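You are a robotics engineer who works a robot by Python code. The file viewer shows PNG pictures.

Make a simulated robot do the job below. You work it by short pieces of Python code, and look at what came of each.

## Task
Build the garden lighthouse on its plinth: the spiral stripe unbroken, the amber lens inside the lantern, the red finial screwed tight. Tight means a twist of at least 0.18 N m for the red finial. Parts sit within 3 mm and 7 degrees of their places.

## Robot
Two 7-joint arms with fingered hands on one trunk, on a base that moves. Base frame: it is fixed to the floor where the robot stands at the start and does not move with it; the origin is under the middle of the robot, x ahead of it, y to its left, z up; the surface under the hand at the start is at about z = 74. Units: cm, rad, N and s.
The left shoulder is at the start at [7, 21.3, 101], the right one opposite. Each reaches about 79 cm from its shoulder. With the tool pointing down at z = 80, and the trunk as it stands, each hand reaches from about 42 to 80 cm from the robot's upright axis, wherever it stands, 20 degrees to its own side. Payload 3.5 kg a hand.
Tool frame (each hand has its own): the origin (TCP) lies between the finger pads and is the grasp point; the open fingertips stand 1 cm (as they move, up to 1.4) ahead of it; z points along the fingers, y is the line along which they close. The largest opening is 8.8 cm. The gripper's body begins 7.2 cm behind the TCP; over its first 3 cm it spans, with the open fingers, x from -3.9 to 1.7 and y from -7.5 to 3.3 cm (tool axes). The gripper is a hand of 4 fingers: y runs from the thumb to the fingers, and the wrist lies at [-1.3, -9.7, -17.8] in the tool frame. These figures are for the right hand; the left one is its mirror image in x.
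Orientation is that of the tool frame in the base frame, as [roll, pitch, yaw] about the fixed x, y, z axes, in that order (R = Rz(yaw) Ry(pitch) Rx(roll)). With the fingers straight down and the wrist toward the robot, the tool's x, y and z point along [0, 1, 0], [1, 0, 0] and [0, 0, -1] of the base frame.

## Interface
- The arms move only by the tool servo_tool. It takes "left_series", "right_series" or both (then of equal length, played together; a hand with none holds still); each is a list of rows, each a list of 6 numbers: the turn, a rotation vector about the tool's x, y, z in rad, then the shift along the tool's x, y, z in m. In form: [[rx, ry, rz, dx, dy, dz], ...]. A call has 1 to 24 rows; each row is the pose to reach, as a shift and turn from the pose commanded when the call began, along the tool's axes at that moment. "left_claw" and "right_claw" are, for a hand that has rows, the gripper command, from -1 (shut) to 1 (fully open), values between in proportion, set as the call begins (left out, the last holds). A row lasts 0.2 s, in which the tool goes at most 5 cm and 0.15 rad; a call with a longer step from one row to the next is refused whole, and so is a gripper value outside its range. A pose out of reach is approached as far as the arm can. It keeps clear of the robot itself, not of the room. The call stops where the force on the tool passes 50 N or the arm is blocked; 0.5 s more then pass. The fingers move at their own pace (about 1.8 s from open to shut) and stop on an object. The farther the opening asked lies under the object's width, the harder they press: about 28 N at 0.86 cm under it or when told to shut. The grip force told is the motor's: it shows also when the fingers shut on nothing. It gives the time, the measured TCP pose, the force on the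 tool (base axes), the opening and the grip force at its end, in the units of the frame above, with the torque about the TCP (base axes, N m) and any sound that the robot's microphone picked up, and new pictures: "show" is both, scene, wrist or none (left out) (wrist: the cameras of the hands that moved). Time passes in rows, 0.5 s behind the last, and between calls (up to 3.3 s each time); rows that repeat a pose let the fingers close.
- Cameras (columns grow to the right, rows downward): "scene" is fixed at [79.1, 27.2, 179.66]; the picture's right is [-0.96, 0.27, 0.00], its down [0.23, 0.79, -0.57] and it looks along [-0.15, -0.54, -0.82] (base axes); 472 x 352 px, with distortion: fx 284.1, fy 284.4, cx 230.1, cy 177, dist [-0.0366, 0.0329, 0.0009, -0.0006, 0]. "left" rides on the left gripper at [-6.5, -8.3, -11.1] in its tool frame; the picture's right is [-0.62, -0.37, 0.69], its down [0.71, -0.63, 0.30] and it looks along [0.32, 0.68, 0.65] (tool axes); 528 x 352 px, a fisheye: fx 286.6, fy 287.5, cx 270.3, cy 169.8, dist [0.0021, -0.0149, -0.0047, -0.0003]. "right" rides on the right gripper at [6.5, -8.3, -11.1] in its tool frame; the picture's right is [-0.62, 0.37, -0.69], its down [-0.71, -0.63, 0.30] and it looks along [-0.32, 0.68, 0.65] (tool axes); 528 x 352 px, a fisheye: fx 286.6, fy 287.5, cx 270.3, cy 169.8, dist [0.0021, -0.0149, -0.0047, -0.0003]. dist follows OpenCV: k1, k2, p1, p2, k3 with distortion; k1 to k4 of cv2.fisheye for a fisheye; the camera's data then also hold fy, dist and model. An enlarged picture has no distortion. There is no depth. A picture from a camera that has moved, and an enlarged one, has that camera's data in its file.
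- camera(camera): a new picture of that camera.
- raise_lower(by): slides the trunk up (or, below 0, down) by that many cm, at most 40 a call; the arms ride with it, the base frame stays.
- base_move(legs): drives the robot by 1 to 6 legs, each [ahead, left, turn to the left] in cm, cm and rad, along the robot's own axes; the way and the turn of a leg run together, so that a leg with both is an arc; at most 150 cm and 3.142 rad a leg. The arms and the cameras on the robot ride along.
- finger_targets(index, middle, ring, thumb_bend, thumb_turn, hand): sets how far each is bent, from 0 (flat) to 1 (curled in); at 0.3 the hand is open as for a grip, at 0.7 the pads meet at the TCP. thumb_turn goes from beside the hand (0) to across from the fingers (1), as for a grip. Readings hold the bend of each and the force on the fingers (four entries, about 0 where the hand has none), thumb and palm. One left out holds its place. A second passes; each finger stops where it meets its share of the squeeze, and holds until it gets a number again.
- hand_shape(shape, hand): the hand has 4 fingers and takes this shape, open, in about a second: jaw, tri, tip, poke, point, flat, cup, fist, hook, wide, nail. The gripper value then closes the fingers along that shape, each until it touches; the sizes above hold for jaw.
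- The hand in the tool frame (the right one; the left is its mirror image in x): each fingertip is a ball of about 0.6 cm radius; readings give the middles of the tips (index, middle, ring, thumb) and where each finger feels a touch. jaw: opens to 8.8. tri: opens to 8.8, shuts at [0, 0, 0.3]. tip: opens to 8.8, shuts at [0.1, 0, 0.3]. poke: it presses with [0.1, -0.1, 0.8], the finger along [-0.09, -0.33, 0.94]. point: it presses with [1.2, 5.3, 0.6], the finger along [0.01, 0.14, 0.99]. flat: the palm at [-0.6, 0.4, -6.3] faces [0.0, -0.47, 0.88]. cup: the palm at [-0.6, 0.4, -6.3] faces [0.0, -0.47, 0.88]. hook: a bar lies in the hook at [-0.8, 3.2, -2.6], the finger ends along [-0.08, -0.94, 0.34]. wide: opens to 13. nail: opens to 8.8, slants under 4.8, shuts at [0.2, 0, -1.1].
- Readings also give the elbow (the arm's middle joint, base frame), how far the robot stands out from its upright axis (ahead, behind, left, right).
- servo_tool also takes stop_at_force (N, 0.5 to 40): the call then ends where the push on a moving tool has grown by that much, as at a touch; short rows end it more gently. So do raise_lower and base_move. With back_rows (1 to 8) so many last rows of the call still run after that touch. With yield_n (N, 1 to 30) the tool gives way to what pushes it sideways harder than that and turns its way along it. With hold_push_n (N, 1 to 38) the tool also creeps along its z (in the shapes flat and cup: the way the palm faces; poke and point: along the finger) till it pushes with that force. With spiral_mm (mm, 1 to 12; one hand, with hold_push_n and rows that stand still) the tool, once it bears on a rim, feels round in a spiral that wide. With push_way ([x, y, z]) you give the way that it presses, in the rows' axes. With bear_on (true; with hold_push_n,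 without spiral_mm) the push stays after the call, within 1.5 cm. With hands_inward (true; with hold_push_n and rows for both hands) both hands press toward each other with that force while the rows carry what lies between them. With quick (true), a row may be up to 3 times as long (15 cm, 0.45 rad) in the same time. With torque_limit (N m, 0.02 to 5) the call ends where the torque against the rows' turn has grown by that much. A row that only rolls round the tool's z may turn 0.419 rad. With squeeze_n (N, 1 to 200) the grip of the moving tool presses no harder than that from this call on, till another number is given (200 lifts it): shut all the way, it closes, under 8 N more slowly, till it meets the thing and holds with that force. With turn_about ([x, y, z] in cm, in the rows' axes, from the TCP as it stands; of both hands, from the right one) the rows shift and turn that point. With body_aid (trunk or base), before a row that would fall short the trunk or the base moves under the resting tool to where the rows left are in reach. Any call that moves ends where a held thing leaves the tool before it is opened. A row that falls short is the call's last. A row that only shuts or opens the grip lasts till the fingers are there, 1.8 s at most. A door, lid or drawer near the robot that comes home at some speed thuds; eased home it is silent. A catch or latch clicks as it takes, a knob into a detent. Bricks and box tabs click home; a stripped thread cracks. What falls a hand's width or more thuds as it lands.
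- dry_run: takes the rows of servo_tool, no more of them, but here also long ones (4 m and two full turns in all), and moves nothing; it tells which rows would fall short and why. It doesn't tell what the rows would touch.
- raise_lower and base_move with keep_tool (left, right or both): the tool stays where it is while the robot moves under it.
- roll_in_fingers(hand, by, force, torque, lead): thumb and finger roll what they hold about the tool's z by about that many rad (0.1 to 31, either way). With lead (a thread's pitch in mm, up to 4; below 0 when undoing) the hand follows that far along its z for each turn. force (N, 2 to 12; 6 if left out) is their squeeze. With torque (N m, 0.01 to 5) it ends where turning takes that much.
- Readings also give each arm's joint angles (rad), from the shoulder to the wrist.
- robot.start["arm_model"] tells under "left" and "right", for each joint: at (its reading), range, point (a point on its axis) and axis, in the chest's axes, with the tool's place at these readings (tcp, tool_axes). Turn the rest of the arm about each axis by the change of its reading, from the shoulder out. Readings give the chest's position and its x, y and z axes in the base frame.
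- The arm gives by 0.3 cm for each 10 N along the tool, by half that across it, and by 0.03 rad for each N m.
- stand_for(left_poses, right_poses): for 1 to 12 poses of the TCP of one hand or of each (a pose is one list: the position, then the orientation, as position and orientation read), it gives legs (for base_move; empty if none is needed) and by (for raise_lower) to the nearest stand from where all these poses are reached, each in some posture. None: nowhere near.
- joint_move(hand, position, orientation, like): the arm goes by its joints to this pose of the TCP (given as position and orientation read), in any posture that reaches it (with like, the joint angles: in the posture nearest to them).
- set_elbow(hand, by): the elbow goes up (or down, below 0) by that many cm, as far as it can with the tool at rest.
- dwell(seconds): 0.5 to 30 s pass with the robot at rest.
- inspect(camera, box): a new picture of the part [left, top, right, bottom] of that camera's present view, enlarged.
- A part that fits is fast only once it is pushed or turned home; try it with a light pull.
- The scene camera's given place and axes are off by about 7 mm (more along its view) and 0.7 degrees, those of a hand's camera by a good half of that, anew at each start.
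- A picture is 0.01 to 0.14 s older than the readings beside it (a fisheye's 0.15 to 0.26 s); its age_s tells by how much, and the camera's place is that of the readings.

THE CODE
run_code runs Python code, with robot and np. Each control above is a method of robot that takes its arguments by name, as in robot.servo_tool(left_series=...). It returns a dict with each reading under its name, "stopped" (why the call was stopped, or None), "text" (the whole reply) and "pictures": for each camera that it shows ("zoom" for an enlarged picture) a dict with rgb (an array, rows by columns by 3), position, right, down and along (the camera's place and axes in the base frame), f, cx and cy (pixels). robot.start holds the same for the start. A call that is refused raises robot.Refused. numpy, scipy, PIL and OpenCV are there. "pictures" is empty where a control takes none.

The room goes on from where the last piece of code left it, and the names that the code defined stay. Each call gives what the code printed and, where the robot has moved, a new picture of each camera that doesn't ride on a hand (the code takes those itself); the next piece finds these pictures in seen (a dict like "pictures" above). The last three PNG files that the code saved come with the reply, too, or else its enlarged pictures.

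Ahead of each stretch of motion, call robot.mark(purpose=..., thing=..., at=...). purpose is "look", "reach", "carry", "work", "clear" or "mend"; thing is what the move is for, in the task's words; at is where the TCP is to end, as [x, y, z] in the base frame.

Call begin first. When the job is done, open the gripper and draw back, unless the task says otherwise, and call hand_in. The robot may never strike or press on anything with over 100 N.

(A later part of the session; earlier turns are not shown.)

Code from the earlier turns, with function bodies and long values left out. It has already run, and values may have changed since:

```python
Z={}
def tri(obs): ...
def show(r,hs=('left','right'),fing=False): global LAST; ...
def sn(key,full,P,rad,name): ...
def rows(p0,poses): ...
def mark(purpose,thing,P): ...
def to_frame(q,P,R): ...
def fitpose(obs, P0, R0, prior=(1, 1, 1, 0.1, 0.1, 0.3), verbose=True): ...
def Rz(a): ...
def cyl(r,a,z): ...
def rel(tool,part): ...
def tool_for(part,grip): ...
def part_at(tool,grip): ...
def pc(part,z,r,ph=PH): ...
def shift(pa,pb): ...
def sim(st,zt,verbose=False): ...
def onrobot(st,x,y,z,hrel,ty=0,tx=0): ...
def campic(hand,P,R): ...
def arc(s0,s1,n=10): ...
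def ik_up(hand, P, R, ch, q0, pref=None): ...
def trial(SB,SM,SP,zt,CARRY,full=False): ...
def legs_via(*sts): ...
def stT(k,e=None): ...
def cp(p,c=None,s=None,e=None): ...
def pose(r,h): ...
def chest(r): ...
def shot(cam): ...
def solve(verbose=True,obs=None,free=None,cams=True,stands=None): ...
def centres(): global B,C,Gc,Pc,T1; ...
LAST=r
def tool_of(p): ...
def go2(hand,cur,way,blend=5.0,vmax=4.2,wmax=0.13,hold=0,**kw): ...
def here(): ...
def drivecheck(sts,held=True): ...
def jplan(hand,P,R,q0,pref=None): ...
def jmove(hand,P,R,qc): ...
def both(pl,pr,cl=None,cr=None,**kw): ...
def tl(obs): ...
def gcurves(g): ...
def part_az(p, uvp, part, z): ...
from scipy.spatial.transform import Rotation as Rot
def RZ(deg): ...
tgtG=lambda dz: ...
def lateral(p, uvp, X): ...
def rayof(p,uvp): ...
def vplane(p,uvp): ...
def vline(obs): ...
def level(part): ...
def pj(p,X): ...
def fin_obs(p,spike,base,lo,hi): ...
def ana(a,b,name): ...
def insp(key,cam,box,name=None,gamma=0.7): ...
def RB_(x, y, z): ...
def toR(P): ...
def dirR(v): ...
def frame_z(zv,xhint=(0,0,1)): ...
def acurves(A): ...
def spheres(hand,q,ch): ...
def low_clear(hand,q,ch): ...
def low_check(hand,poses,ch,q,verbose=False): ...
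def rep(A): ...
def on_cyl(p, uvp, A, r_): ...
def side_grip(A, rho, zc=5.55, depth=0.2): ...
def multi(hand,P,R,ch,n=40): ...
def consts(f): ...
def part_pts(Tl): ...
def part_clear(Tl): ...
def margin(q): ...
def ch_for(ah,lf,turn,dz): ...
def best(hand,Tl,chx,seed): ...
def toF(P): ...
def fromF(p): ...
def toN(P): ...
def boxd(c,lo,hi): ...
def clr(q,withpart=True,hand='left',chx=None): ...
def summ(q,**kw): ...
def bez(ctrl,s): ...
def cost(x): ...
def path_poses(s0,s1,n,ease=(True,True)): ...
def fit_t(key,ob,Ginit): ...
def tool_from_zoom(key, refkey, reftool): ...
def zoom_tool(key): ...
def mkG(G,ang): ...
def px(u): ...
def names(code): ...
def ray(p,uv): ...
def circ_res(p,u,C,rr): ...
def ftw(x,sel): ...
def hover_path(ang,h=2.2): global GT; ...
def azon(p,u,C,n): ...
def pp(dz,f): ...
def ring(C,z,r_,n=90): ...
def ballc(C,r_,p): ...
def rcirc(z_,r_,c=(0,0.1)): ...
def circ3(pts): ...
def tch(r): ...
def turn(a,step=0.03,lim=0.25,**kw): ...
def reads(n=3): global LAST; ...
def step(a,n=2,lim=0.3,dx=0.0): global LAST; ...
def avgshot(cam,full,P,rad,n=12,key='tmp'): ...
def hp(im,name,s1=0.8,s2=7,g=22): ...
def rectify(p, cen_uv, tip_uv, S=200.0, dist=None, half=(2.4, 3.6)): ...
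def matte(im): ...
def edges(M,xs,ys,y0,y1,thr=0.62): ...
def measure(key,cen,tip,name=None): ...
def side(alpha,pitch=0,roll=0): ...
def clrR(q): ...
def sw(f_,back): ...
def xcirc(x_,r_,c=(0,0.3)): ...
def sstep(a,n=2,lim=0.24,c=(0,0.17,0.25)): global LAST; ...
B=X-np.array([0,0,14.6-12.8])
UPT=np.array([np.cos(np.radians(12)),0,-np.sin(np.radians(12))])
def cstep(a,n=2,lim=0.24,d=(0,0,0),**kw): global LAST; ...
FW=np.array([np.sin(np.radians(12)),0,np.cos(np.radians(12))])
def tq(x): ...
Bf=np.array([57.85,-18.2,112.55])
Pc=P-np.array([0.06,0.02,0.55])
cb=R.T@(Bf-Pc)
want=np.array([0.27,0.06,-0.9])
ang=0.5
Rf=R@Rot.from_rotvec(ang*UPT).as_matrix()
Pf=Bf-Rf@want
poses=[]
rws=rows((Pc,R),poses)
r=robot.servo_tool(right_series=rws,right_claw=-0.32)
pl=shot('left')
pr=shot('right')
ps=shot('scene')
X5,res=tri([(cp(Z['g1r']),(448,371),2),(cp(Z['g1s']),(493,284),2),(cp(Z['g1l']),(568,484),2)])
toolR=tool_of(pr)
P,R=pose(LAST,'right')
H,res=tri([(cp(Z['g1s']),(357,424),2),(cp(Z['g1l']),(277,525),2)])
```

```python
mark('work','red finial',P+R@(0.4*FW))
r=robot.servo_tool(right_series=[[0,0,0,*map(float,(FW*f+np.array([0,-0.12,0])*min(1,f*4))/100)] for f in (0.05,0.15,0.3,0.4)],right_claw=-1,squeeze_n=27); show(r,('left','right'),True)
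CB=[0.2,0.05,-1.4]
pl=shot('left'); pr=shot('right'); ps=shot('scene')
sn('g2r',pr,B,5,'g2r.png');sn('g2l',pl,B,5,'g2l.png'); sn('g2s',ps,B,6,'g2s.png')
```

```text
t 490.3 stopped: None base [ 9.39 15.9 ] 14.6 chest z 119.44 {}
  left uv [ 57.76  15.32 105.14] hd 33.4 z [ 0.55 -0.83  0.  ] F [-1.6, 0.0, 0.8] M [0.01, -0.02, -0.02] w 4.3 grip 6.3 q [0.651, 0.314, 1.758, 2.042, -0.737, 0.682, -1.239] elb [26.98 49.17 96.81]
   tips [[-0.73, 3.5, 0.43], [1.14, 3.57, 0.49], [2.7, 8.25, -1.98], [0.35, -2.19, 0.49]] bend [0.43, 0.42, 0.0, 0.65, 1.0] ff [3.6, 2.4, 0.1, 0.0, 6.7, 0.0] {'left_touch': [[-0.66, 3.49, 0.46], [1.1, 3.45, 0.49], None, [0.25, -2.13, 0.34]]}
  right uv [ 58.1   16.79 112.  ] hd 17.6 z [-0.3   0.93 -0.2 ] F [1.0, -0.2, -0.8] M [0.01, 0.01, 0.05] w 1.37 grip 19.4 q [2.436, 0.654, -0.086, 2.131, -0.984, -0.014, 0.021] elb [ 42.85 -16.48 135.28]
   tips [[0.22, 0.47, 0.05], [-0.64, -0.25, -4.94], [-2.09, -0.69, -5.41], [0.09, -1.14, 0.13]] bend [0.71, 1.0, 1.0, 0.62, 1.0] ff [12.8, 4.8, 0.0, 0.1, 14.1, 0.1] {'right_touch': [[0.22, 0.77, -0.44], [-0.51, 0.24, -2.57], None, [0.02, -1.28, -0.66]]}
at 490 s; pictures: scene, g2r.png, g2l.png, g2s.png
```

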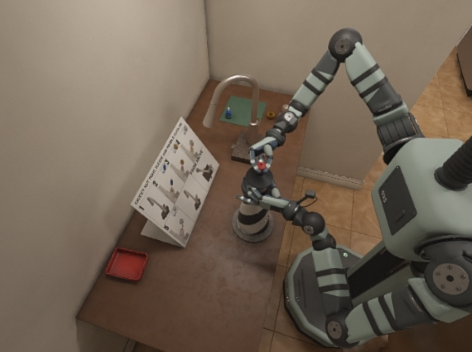

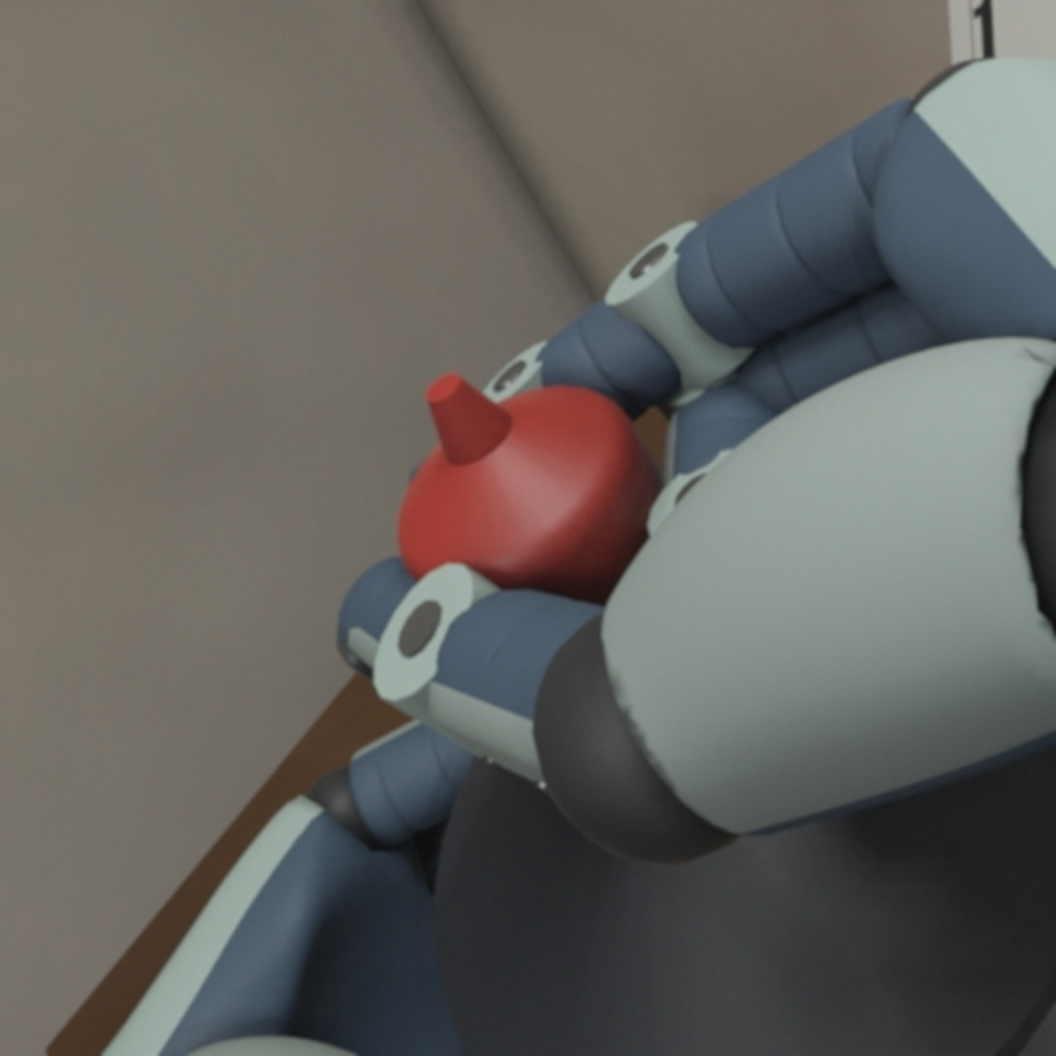

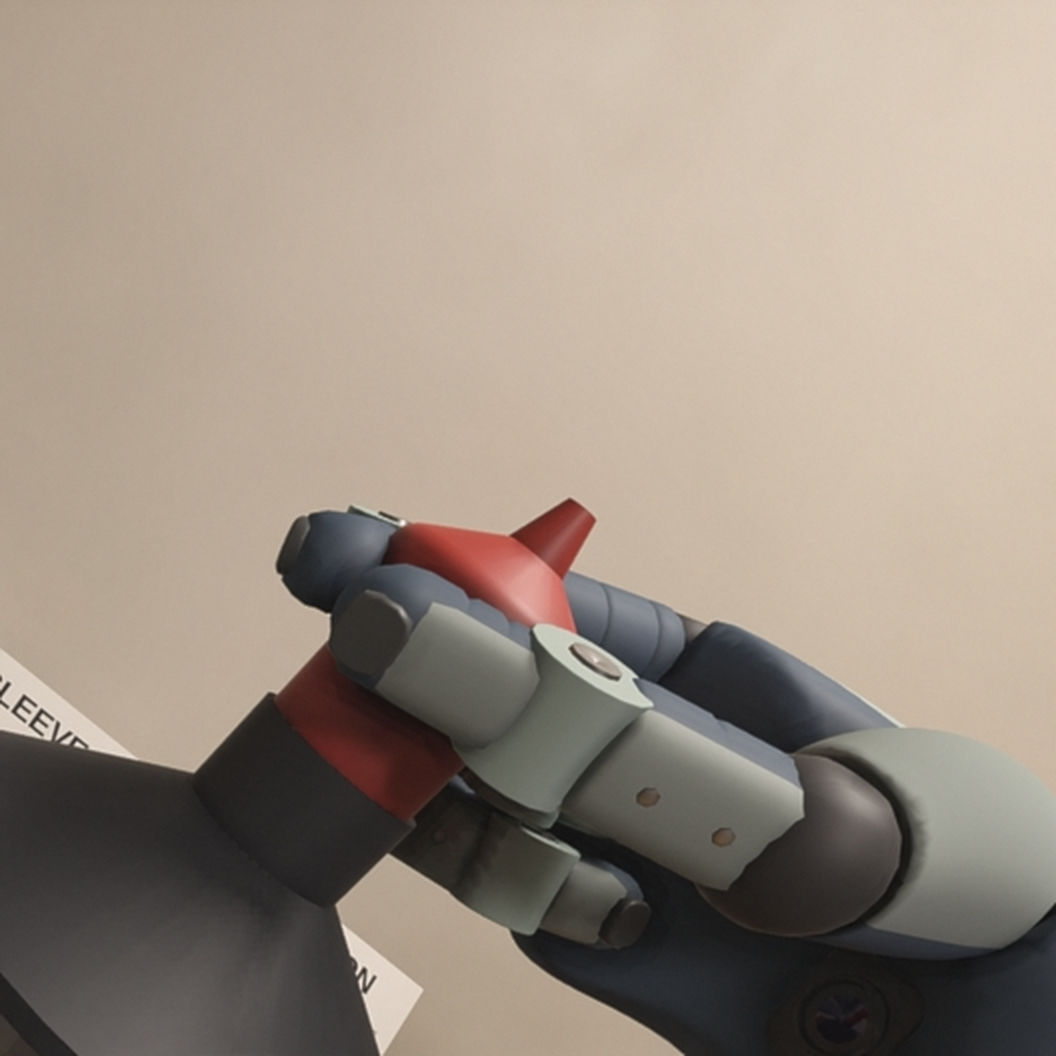

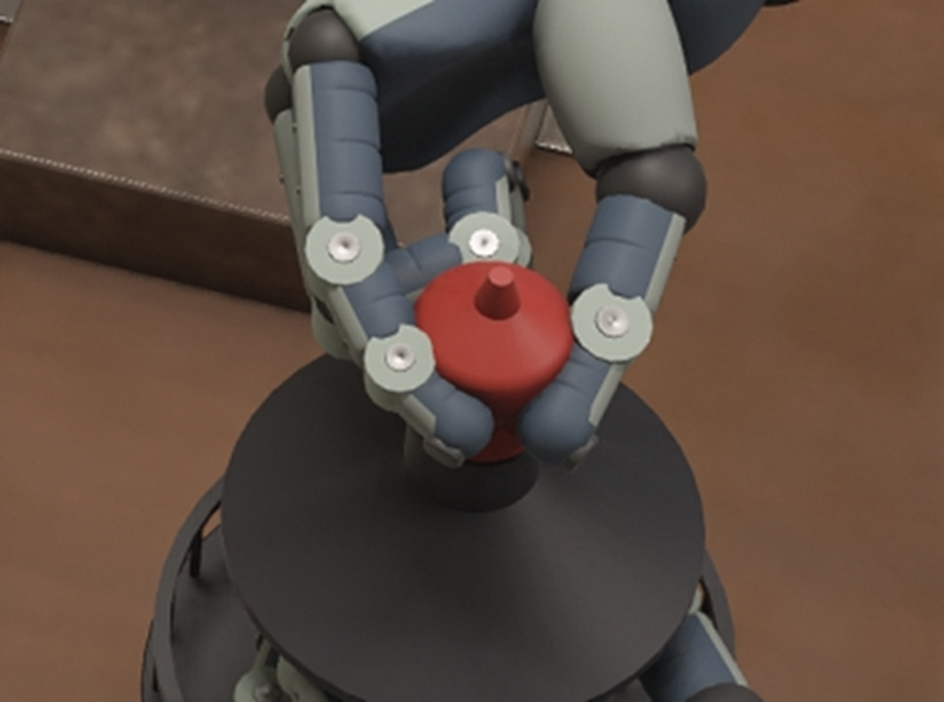

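```python
r=cstep(0.05,3,0.22,d=0.12*FW,right_claw=-1,squeeze_n=28); hist=[tq(r)]; print(hist,r['right_finger_force'])
for i in range(7):
    a=0.06 if hist[-1]<0.08 else (0.035 if hist[-1]<0.16 else 0.022)
    r=cstep(a,2 if a>0.05 else 1,max(0.08,0.28-hist[-1])); hist.append(tq(r)); print(a,hist)
    if r['stopped'] or hist[-1]>0.225 or hist[-1]<hist[-2]-0.07 or abs(r['right_contact_force'][2])>6 or r['right_finger forces'][0]<8: break
pl=shot('left'); pr=shot('right'); ps=shot('scene')
sn('g3r',pr,B,5,'g3r.png');sn('g3l',pl,B,5,'g3l.png'); sn('g3s',ps,B,6,'g3s.png')
```

```text
t 491.4 None [] MR [0.02, 0.0, 0.1] ML [0.0, 0.0, -0.09] F [0.4, 1.5, -0.6] FL [0.8, 0.3, 1.0] ff [14.3, 7.2, 0.0, 0.0, 15.7, 0.1] w 1.35 [[0.17, 0.92, -0.51], [-0.46, 0.4, -2.62], None, [0.03, -1.34, -0.72]] Lff [4.0, 2.5, 0.1, 0.0, 6.5, 0.2]
[0.1] 19.4
t 492.1 None [] MR [0.04, 0.01, 0.15] ML [-0.04, 0.01, -0.1] F [0.2, -0.4, -0.4] FL [-0.8, -0.9, -0.4] ff [17.0, 8.8, 0.0, 0.0, 17.8, 0.1] w 1.3 [[0.14, 0.91, -0.5], [-0.5, 0.37, -2.54], None, [-0.07, -1.29, -0.73]] Lff [3.8, 2.5, 0.1, 0.1, 6.8, 0.0]
0.035 [0.1, 0.146]
t 492.9 None [] MR [0.01, 0.0, 0.05] ML [0.04, 0.02, -0.07] F [0.1, -0.3, -0.4] FL [-0.7, 0.4, 0.3] ff [12.9, 12.2, 0.1, 0.0, 16.1, 0.0] w 1.35 [[0.17, 0.76, -0.53], [-0.56, 0.36, -2.73], None, [0.08, -1.35, -0.76]] Lff [3.7, 2.4, 0.0, 0.0, 6.7, 0.1]
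0.035 [0.1, 0.146, 0.047]
at 493 s; pictures: scene, g3r.png, g3l.png, g3s.png
```

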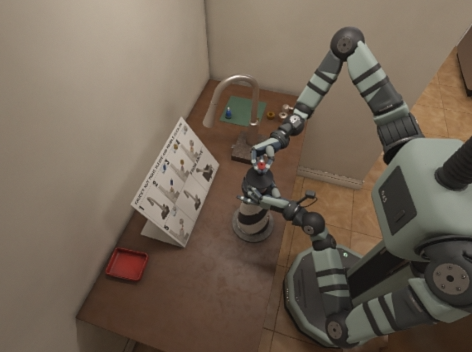

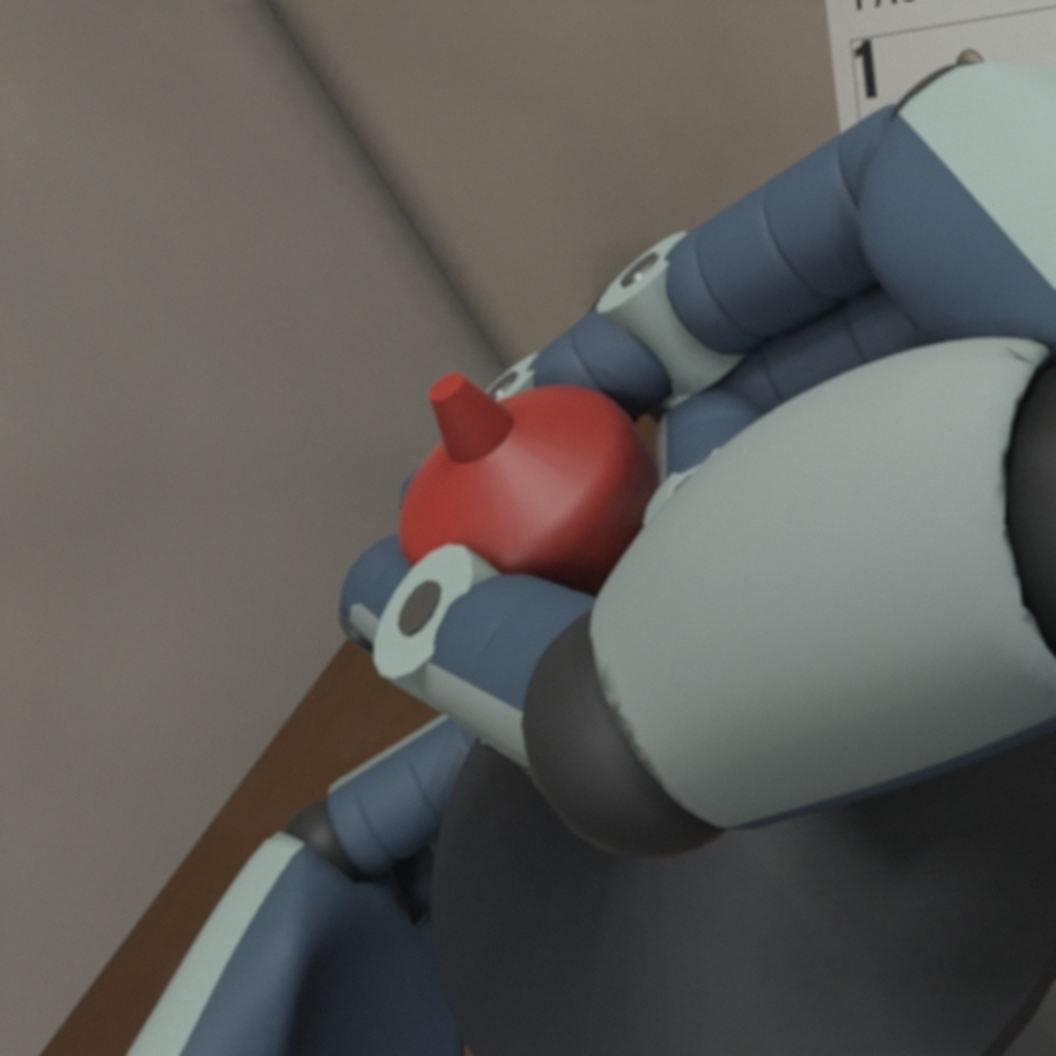

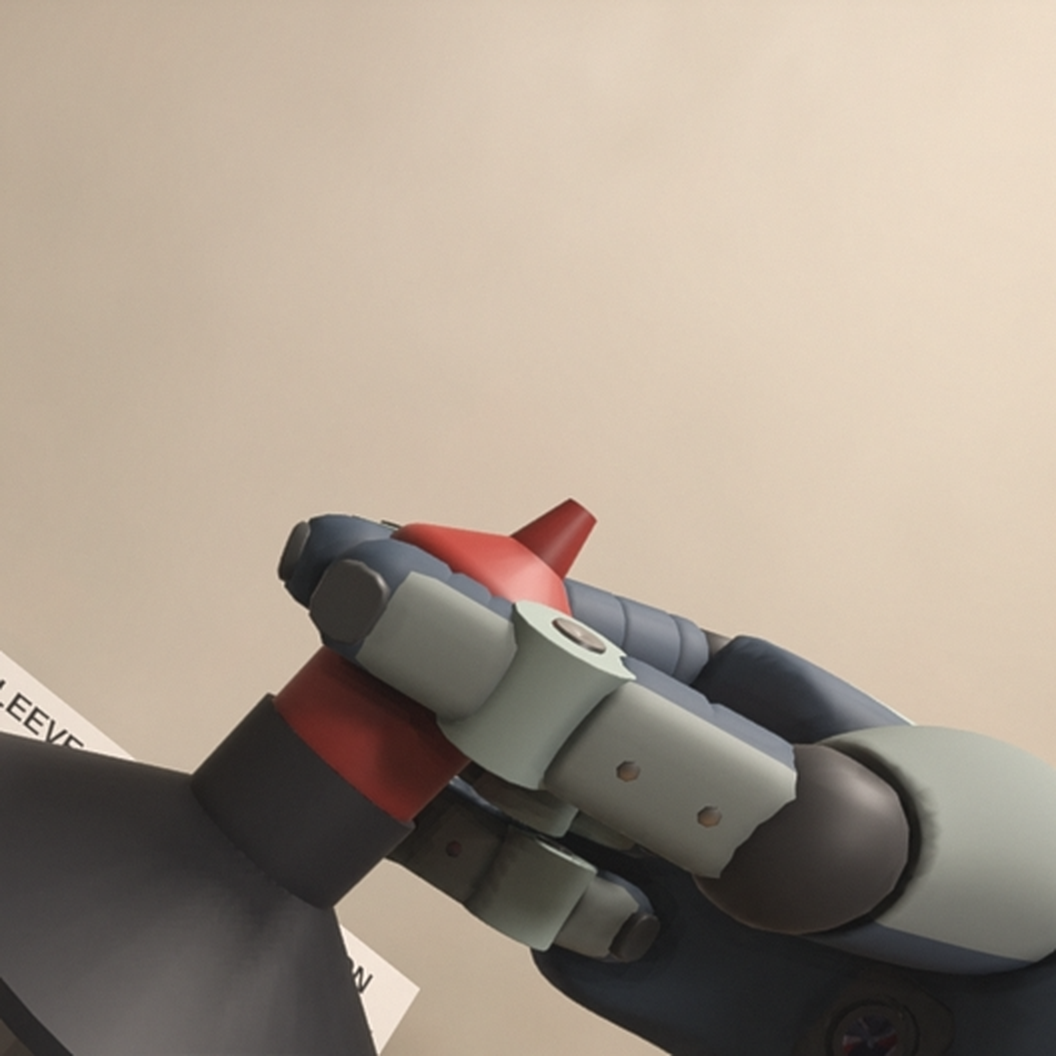

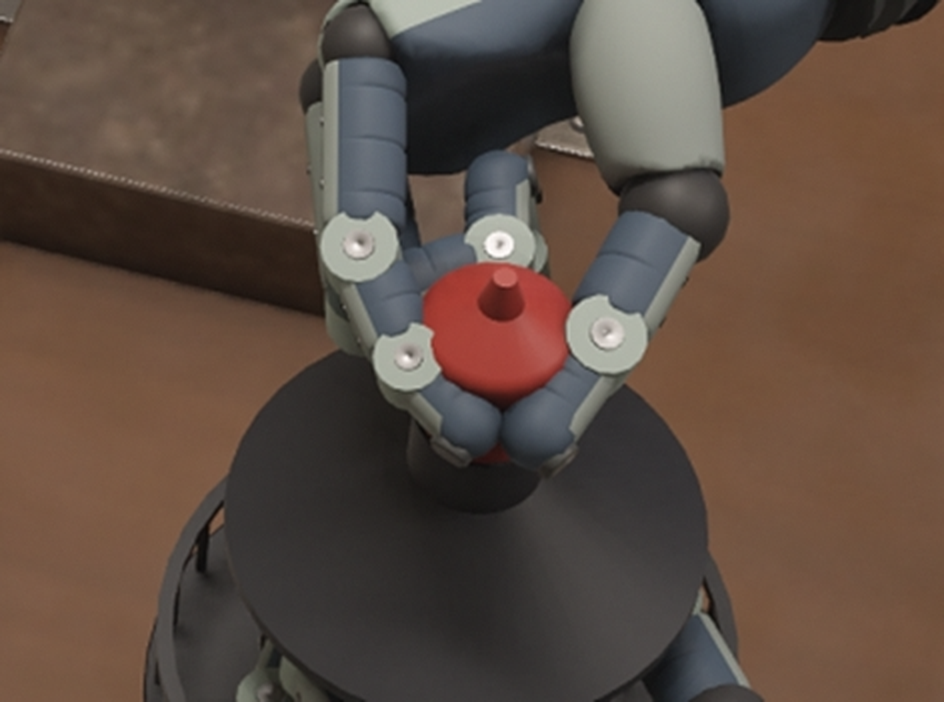

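```python
r=cstep(0.02,3,0.2,right_claw=-1,squeeze_n=26); print(tq(r),r['right_finger_force'])
```

```text
t 493.8 None [] MR [0.07, -0.03, 0.08] ML [0.02, -0.01, -0.03] F [0.3, -0.7, 0.3] FL [-0.4, -0.2, 0.2] ff [11.3, 12.1, 0.1, 0.1, 15.4, 0.0] w 1.22 [[0.1, 0.55, -0.51], [-0.61, 0.36, -2.8], None, [0.19, -1.28, -0.81]] Lff [3.8, 2.7, 0.1, 0.0, 6.7, 0.1]
0.073 18.0
at 494 s; pictures: scene
```

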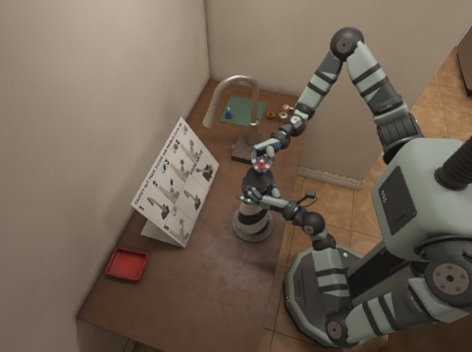

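```python
print(r['text'])
pl=shot('left'); pr=shot('right'); ps=shot('scene')
sn('g4r',pr,B,5,'g4r.png');sn('g4l',pl,B,5,'g4l.png'); sn('g4s',ps,B,6,'g4s.png')
```

```text
clock: 493.8
left_position: [57.02, -18.27, 105.14]
left_orientation: [-0.773, 1.565, -2.33]
left_contact_force: [-0.4, -0.2, 0.2]
left_moment: [0.02, -0.01, -0.03]
left_gripper_width: 4.3
left_finger_force: 6.1
left_shape: fingers
left_bend: [0.43, 0.42, 0.0, 0.65, 1.0]
left_finger forces: [3.8, 2.7, 0.1, 0.0, 6.7, 0.1]
left_fingertips: [[-0.73, 3.5, 0.43], [1.11, 3.59, 0.49], [2.7, 8.25, -1.98], [0.37, -2.15, 0.53]]
left_touch: [[-0.7, 3.44, 0.52], [1.07, 3.47, 0.57], -, [0.31, -2.05, 0.52]]
left_joint angles: [0.653, 0.314, 1.758, 2.042, -0.735, 0.682, -1.239]
left_elbow: [49.2, 26.93, 96.81]
right_position: [58.31, -17.18, 111.99]
right_orientation: [3.127, -1.37, 1.192]
right_contact_force: [0.3, -0.7, 0.3]
right_moment: [0.07, -0.03, 0.08]
right_gripper_width: 1.22
right_finger_force: 18.0
right_shape: tip
right_bend: [0.72, 1.0, 1.0, 0.62, 1.0]
right_finger forces: [11.3, 12.1, 0.1, 0.1, 15.4, 0.0]
right_fingertips: [[0.26, 0.2, -0.06], [-0.73, -0.07, -5.02], [-2.24, -0.3, -5.48], [0.18, -0.93, 0.02]]
right_touch: [[0.1, 0.55, -0.51], [-0.61, 0.36, -2.8], -, [0.19, -1.28, -0.81]]
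right_joint angles: [2.457, 0.658, -0.089, 2.238, -0.967, 0.169, -0.033]
right_elbow: [26.97, -36.87, 135.54]
right joints allow a turn about the tool's z of: [4.014, -2.269]
trunk travel left (down, up): [-75.8, 8.2]
robot x, y, heading: [16.47, 8.35, -0.313]
stands out: [54.6, 26.5, 33.5, 47.0]
chest position: [16.74, 7.88, 119.43]
chest axes: [[0.9511, -0.3089, -0.003], [0.3089, 0.9511, 0.0011], [0.0025, -0.002, 1.0]]
at 494 s; pictures: g4r.png, g4l.png, g4s.png
```

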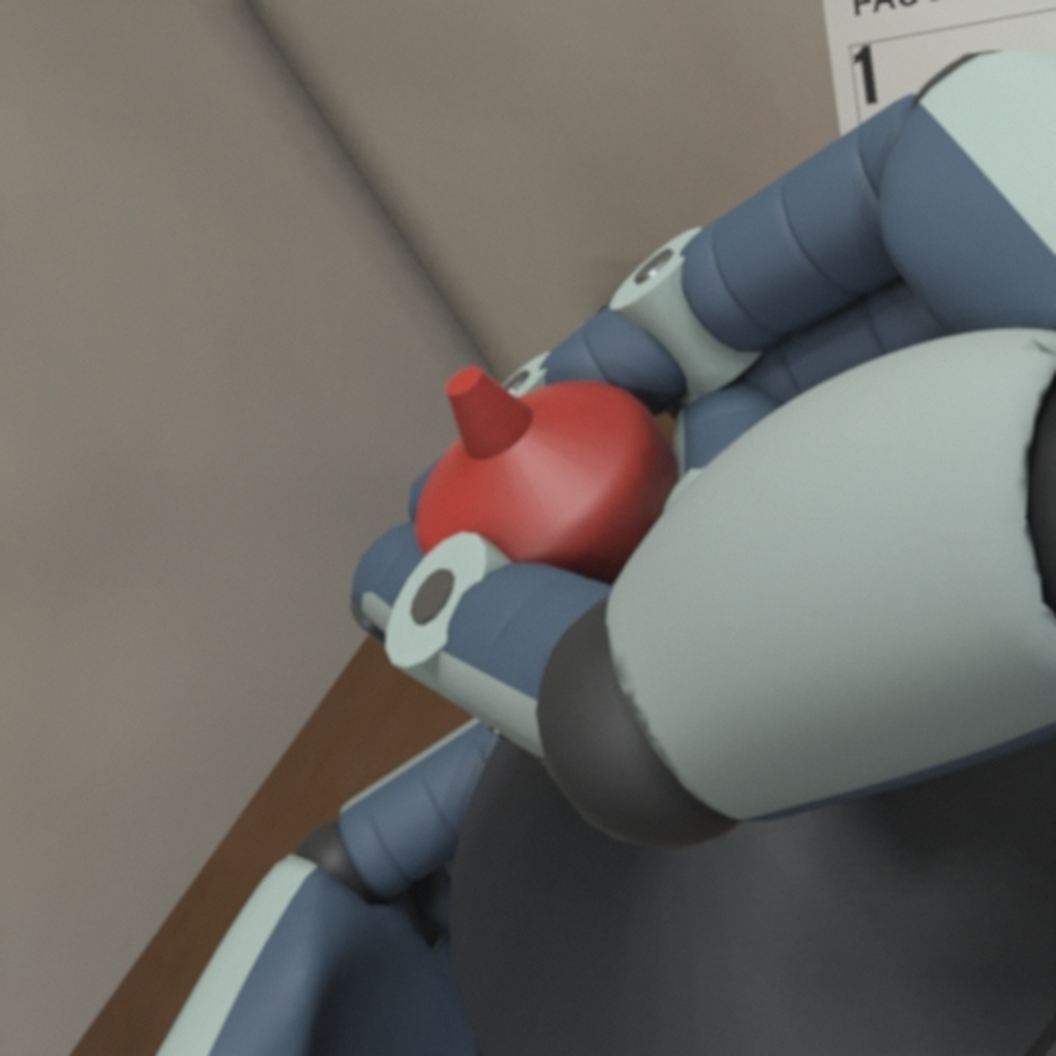

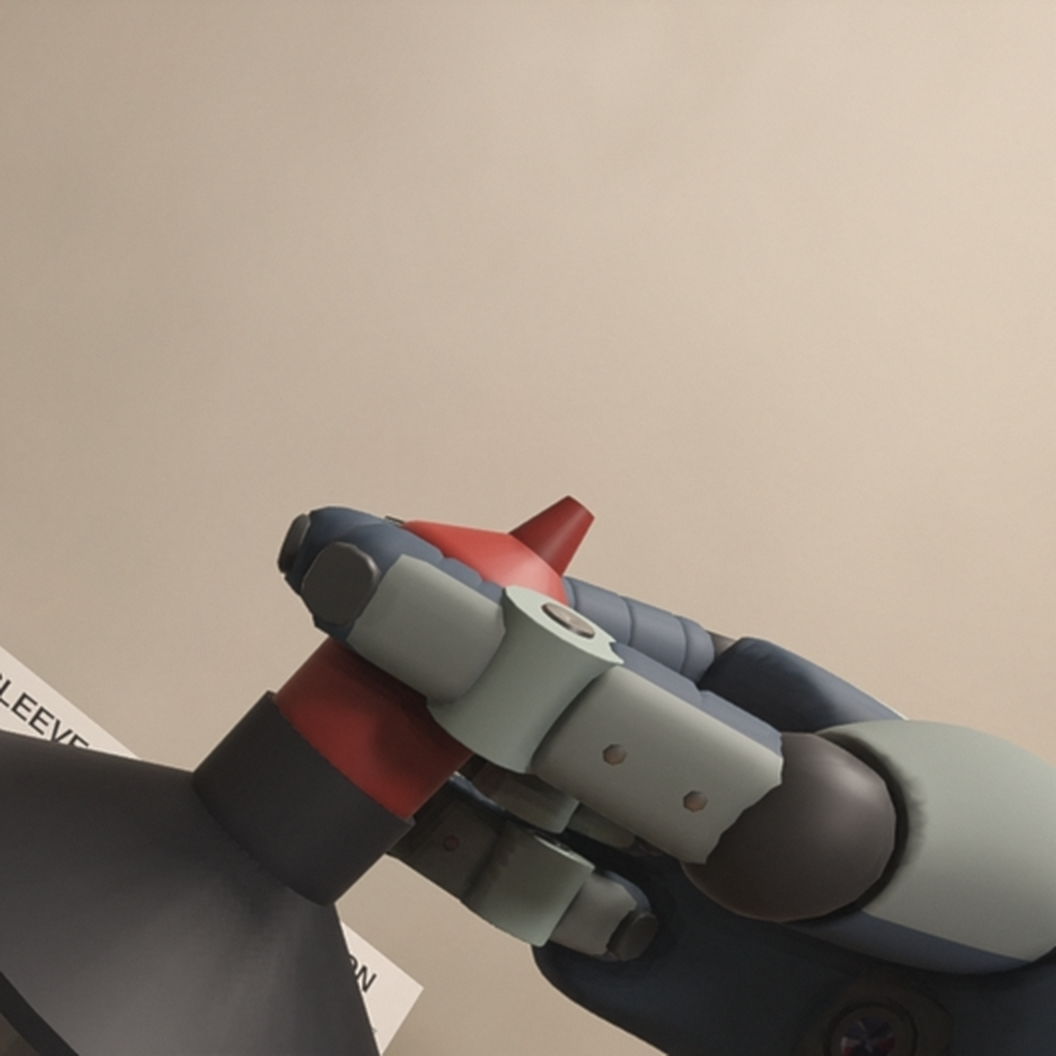

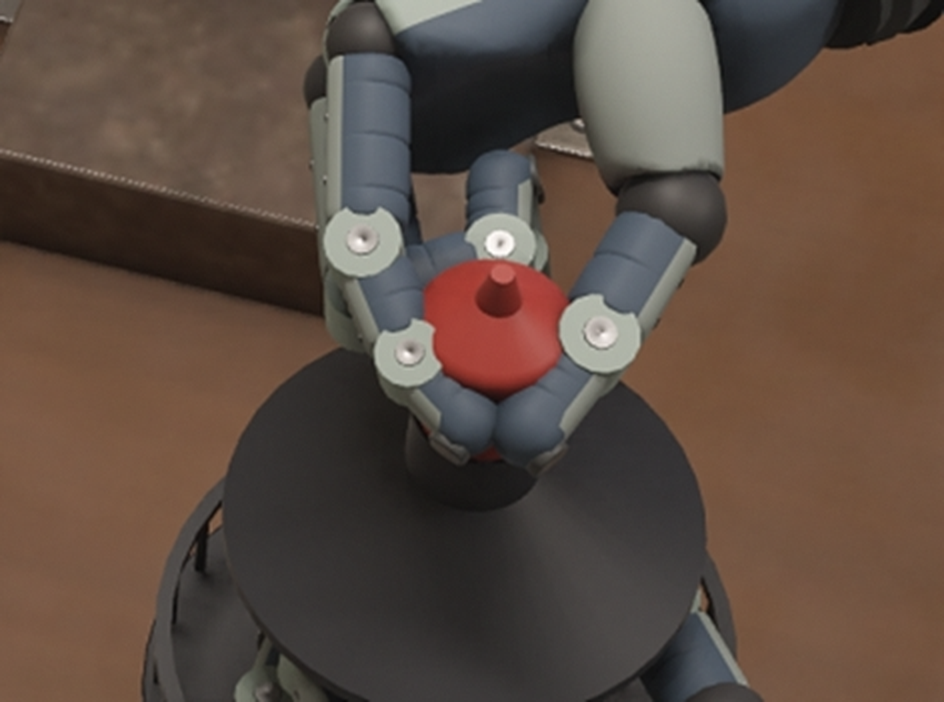

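```python
r=cstep(0.025,3,0.2,right_claw=-1,squeeze_n=60); print(tq(r),r['right_finger_force'])
```

```text
t 494.9 None [] MR [-0.01, -0.03, 0.02] ML [0.03, -0.05, -0.05] F [0.1, -0.1, -0.3] FL [-1.3, -0.3, 0.6] ff [14.9, 10.8, 0.0, 0.1, 17.2, 0.1] w 0.9 [[0.23, 1.14, -1.02], [-0.57, 0.3, -2.76], None, [0.2, -1.21, -0.9]] Lff [3.2, 2.6, 0.0, 0.0, 6.9, 0.0]
0.018 19.7
at 495 s; pictures: scene
```

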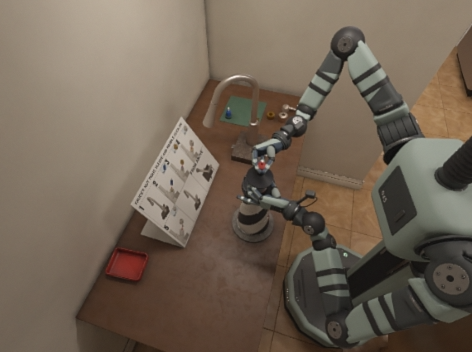

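```python
CB=[0.2,0.05,-1.5]
r=cstep(0.03,3,0.2,right_claw=-1,squeeze_n=28); print(tq(r),r['right_finger_force'])
```

```text
t 496.5 None [] MR [0.08, -0.02, 0.05] ML [0.04, 0.0, -0.07] F [0.1, 0.3, 0.5] FL [-0.5, -1.2, 0.3] ff [18.3, 9.9, 0.0, 0.0, 20.0, 0.0] w 0.78 [[0.31, 1.0, -1.1], [-0.59, 0.23, -3.01], None, [0.21, -1.38, -0.99]] Lff [3.4, 2.6, 0.0, 0.0, 6.0, 0.0]
0.05 19.5
at 497 s; pictures: scene
```

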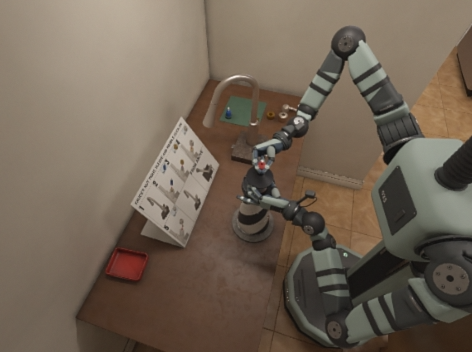

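```python
r=cstep(0.035,2,0.22,right_claw=-1,squeeze_n=27); hist=[tq(r)]; print(hist,r['right_finger_force'])
for i in range(5):
    a=0.04 if hist[-1]<0.11 else (0.025 if hist[-1]<0.16 else 0.018)
    r=cstep(a,1,max(0.08,0.28-hist[-1])); hist.append(tq(r)); print(a,hist,r['right_finger_force'])
    if r['stopped'] or hist[-1]>0.225 or hist[-1]<hist[-2]-0.06 or abs(r['right_contact_force'][2])>5 or r['right_finger forces'][0]<8: break
show(r,('right',))
pl=shot('left'); pr=shot('right'); ps=shot('scene')
sn('g5r',pr,B,5,'g5r.png');sn('g5l',pl,B,5,'g5l.png'); sn('g5s',ps,B,6,'g5s.png')
```

```text
t 497.4 None [] MR [0.01, 0.02, 0.11] ML [-0.01, -0.01, -0.06] F [-0.6, -0.7, -0.5] FL [0.5, 0.2, 1.7] ff [16.5, 11.0, 0.1, 0.0, 20.2, 0.1] w 0.78 [[0.17, 1.0, -1.1], [-0.69, 0.28, -2.92], None, [0.08, -1.33, -1.0]] Lff [3.6, 2.8, 0.0, 0.1, 6.0, 0.0]
[0.113] 19.1
t 498.0 None [] MR [0.03, 0.01, 0.01] ML [0.04, 0.02, -0.01] F [0.7, 1.0, 0.5] FL [-0.5, 0.0, 0.8] ff [15.0, 11.2, 0.0, 0.1, 19.9, 0.0] w 0.75 [[0.37, 1.04, -1.1], [-0.69, 0.32, -2.89], None, [0.09, -1.26, -1.01]] Lff [3.1, 2.6, 0.0, 0.0, 5.8, 0.1]
0.025 [0.113, 0.008] 19.5
t 498.0 stopped: None base [ 9.39 15.9 ] 14.6 chest z 119.53 {}
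  right uv [ 58.37  17.03 112.05] hd 3.3 z [-0.06  0.98 -0.21] F [0.7, 1.0, 0.5] M [0.03, 0.01, 0.01] w 0.75 grip 19.5 q [2.47, 0.644, -0.089, 2.321, -0.97, 0.337, -0.065] elb [ 42.62 -16.43 135.91]
at 498 s; pictures: scene, g5r.png, g5l.png, g5s.png
```

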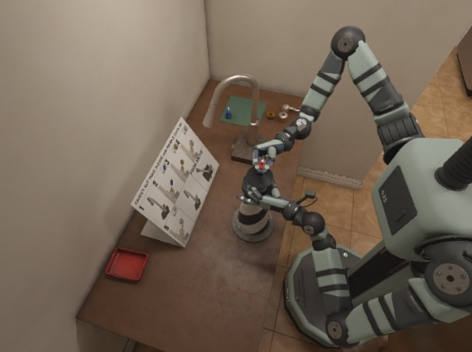

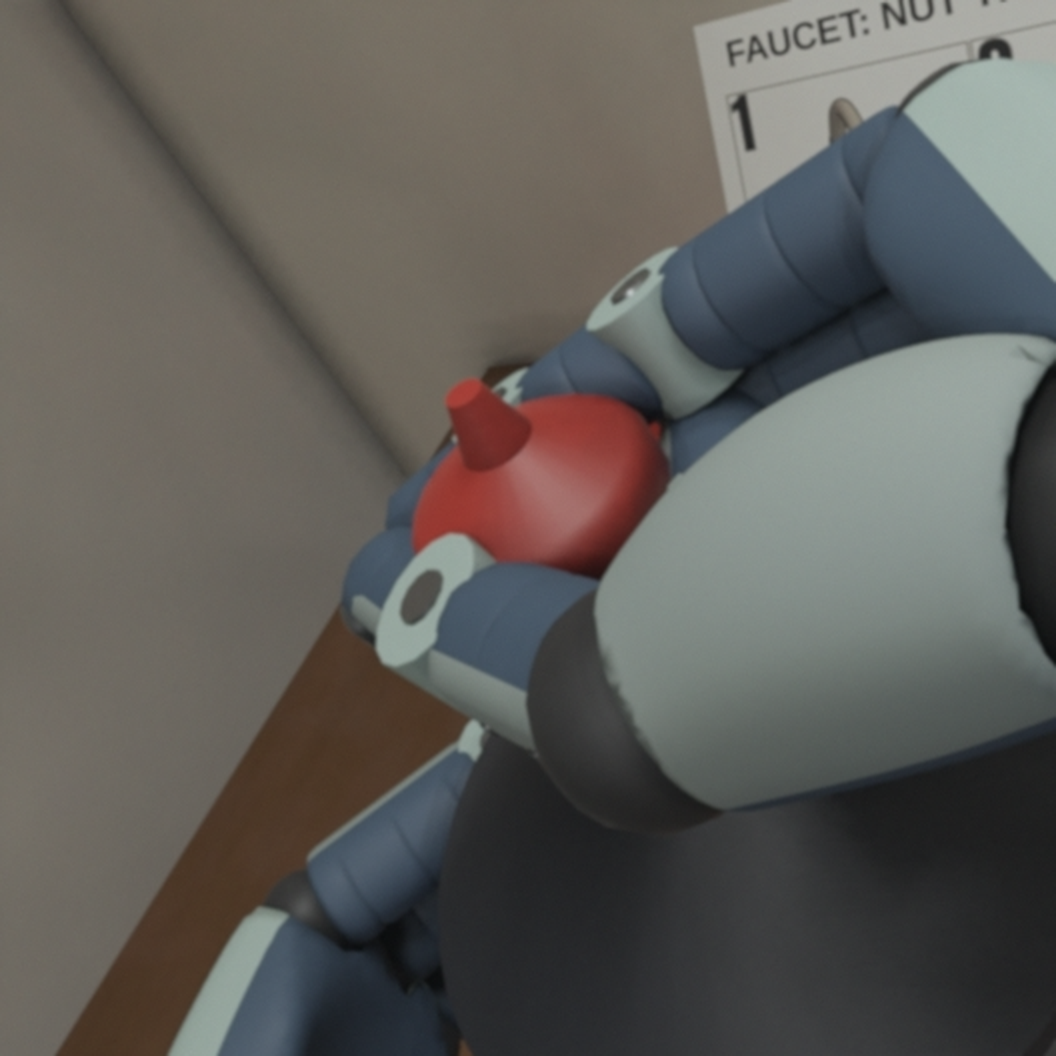

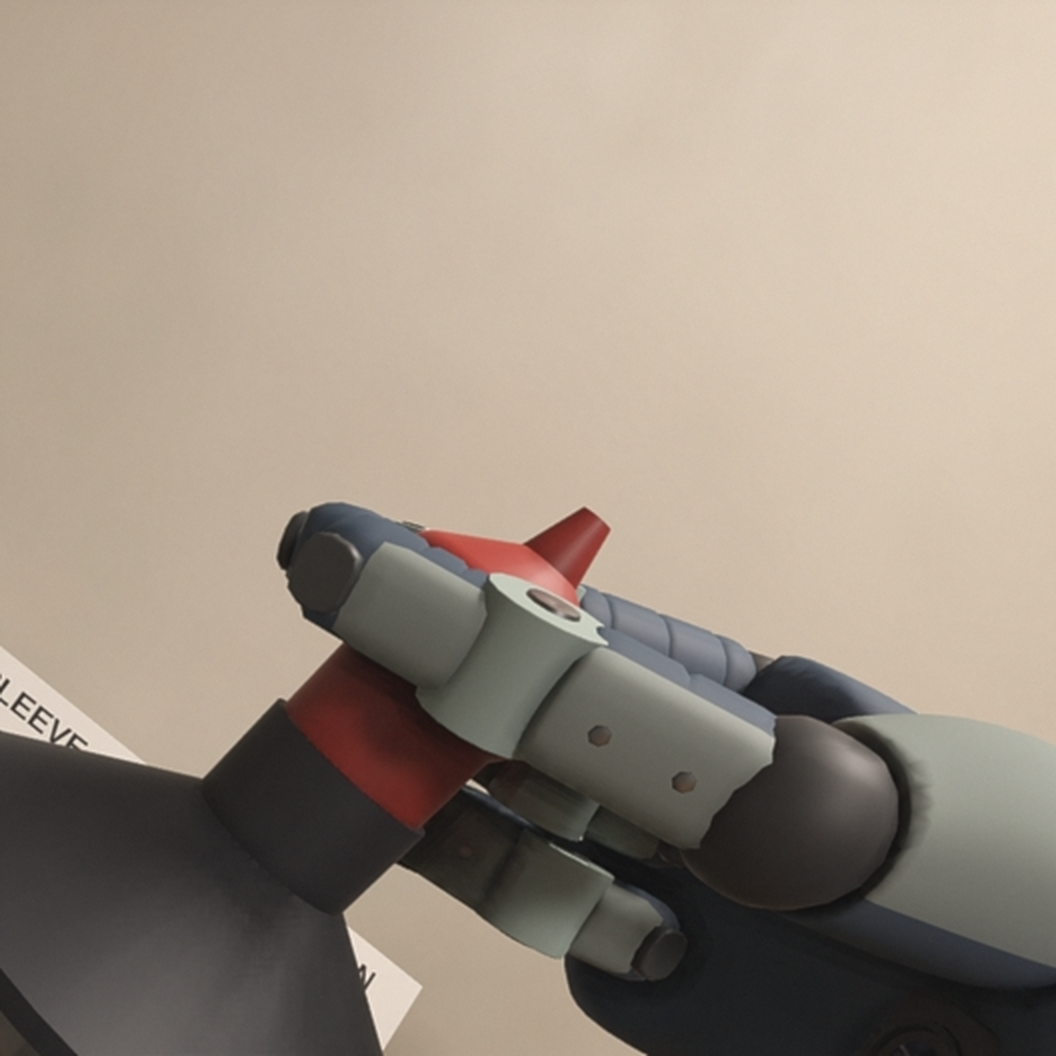

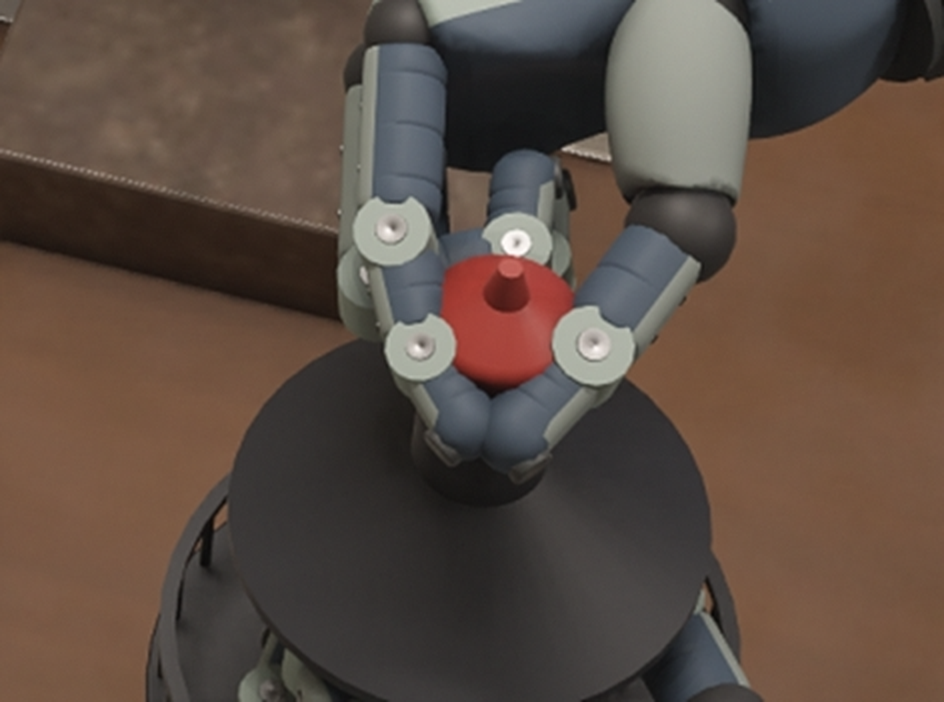

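```python
r=robot.servo_tool(right_series=[[0,0,0,0,0,0]],right_claw=-1,squeeze_n=21); print(r['clock'],r['right_finger_force'],r['right_finger forces'],r['right_gripper_width'])
r=cstep(0.04,3,0.24,right_claw=-1,squeeze_n=27); print(tq(r),r['right_finger_force'])
```

```text
498.7 15.1 [14.7, 9.1, 0.0, 0.0, 16.5, 0.0] 0.77
t 499.7 None [] MR [0.04, 0.01, 0.07] ML [0.01, 0.02, -0.02] F [-0.2, 0.3, -0.4] FL [-0.5, -0.5, 1.0] ff [15.1, 9.5, 0.1, 0.0, 19.7, 0.1] w 0.71 [[0.33, 1.07, -1.17], [-0.72, 0.21, -3.04], None, [0.21, -1.61, -1.64]] Lff [3.2, 2.6, 0.0, 0.0, 6.0, 0.0]
0.075 18.7
at 500 s; pictures: scene
```

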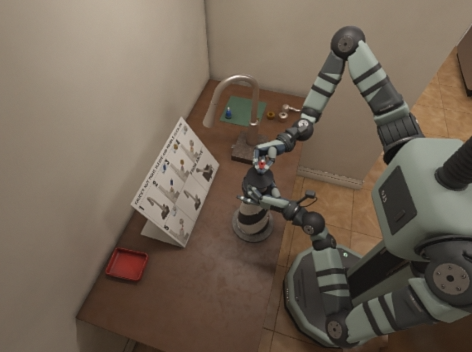

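```python
mark('work','lantern',pose(LAST,'left')[0])
r=robot.servo_tool(left_series=[[0,0,0,0,0,0]],squeeze_n=18); show(r,('left',),True)
r=robot.finger_targets(index=0.55,middle=0.52,thumb_bend=0.74,hand='left'); show(r,('left','right'),True)
pl=shot('left'); pr=shot('right'); ps=shot('scene')
LN=np.array([57.7,-18.4,105.3])
sn('g6l',pl,LN,8,'g6l.png'); sn('g6s',ps,B,6,'g6s.png')
```

```text
t 500.4 stopped: None base [ 9.39 15.9 ] 14.6 chest z 119.53 {}
  left uv [ 57.76  15.33 105.12] hd 33.2 z [ 0.55 -0.84  0.  ] F [0.0, -0.6, -0.7] M [0.03, 0.02, -0.03] w 4.33 grip 5.6 q [0.651, 0.314, 1.756, 2.04, -0.737, 0.682, -1.239] elb [26.93 48.82 96.92]
   tips [[-0.7, 3.41, 0.45], [1.06, 3.38, 0.5], [2.7, 8.25, -1.98], [0.32, -2.43, 0.48]] bend [0.44, 0.44, 0.0, 0.35, 1.0] ff [2.7, 3.0, 0.0, 0.0, 5.5, 0.1] {'left_touch': [[-0.7, 3.34, 0.37], [1.16, 3.36, 0.54], None, [0.18, -2.37, 0.54]]}
t 501.7 stopped: None base [ 9.39 15.9 ] 14.6 chest z 119.52 {}
  left uv [ 57.57  15.54 105.22] hd 33.3 z [ 0.55 -0.84  0.01] F [-0.9, 0.5, 1.2] M [-0.02, 0.17, -0.01] w 4.19 grip 12.1 q [0.651, 0.312, 1.759, 2.042, -0.733, 0.686, -1.232] elb [26.82 48.96 97.05]
   tips [[-0.49, 3.09, 0.43], [0.69, 3.27, 0.38], [2.7, 8.25, -1.98], [0.25, -2.5, 0.53]] bend [0.46, 0.46, 0.0, 0.63, 1.0] ff [5.9, 6.0, 0.0, 0.1, 12.2, 0.0] {'left_touch': [[-0.49, 3.12, 0.43], [0.94, 3.11, 0.48], None, [0.12, -2.46, 0.37]]}
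  right uv [ 58.52  17.05 112.11] hd 0.9 z [-0.01  0.98 -0.21] F [-0.6, 1.3, 2.5] M [-0.1, 0.04, -0.02] w 0.71 grip 27.2 q [2.471, 0.639, -0.08, 2.347, -0.965, 0.403, -0.068] elb [ 42.39 -15.93 136.02]
   tips [[0.31, -0.18, -0.04], [-0.7, -0.11, -5.09], [-2.24, -0.3, -5.48], [0.3, -0.79, 0.15]] bend [0.73, 1.0, 1.0, 0.65, 1.0] ff [15.7, 11.9, 0.0, 0.1, 19.2, 0.0] {'right_touch': [[0.34, 0.81, -1.44], [-0.76, 0.11, -3.16], None, [0.23, -1.57, -1.56]]}
at 502 s; pictures: scene, g6l.png, g6s.png
```

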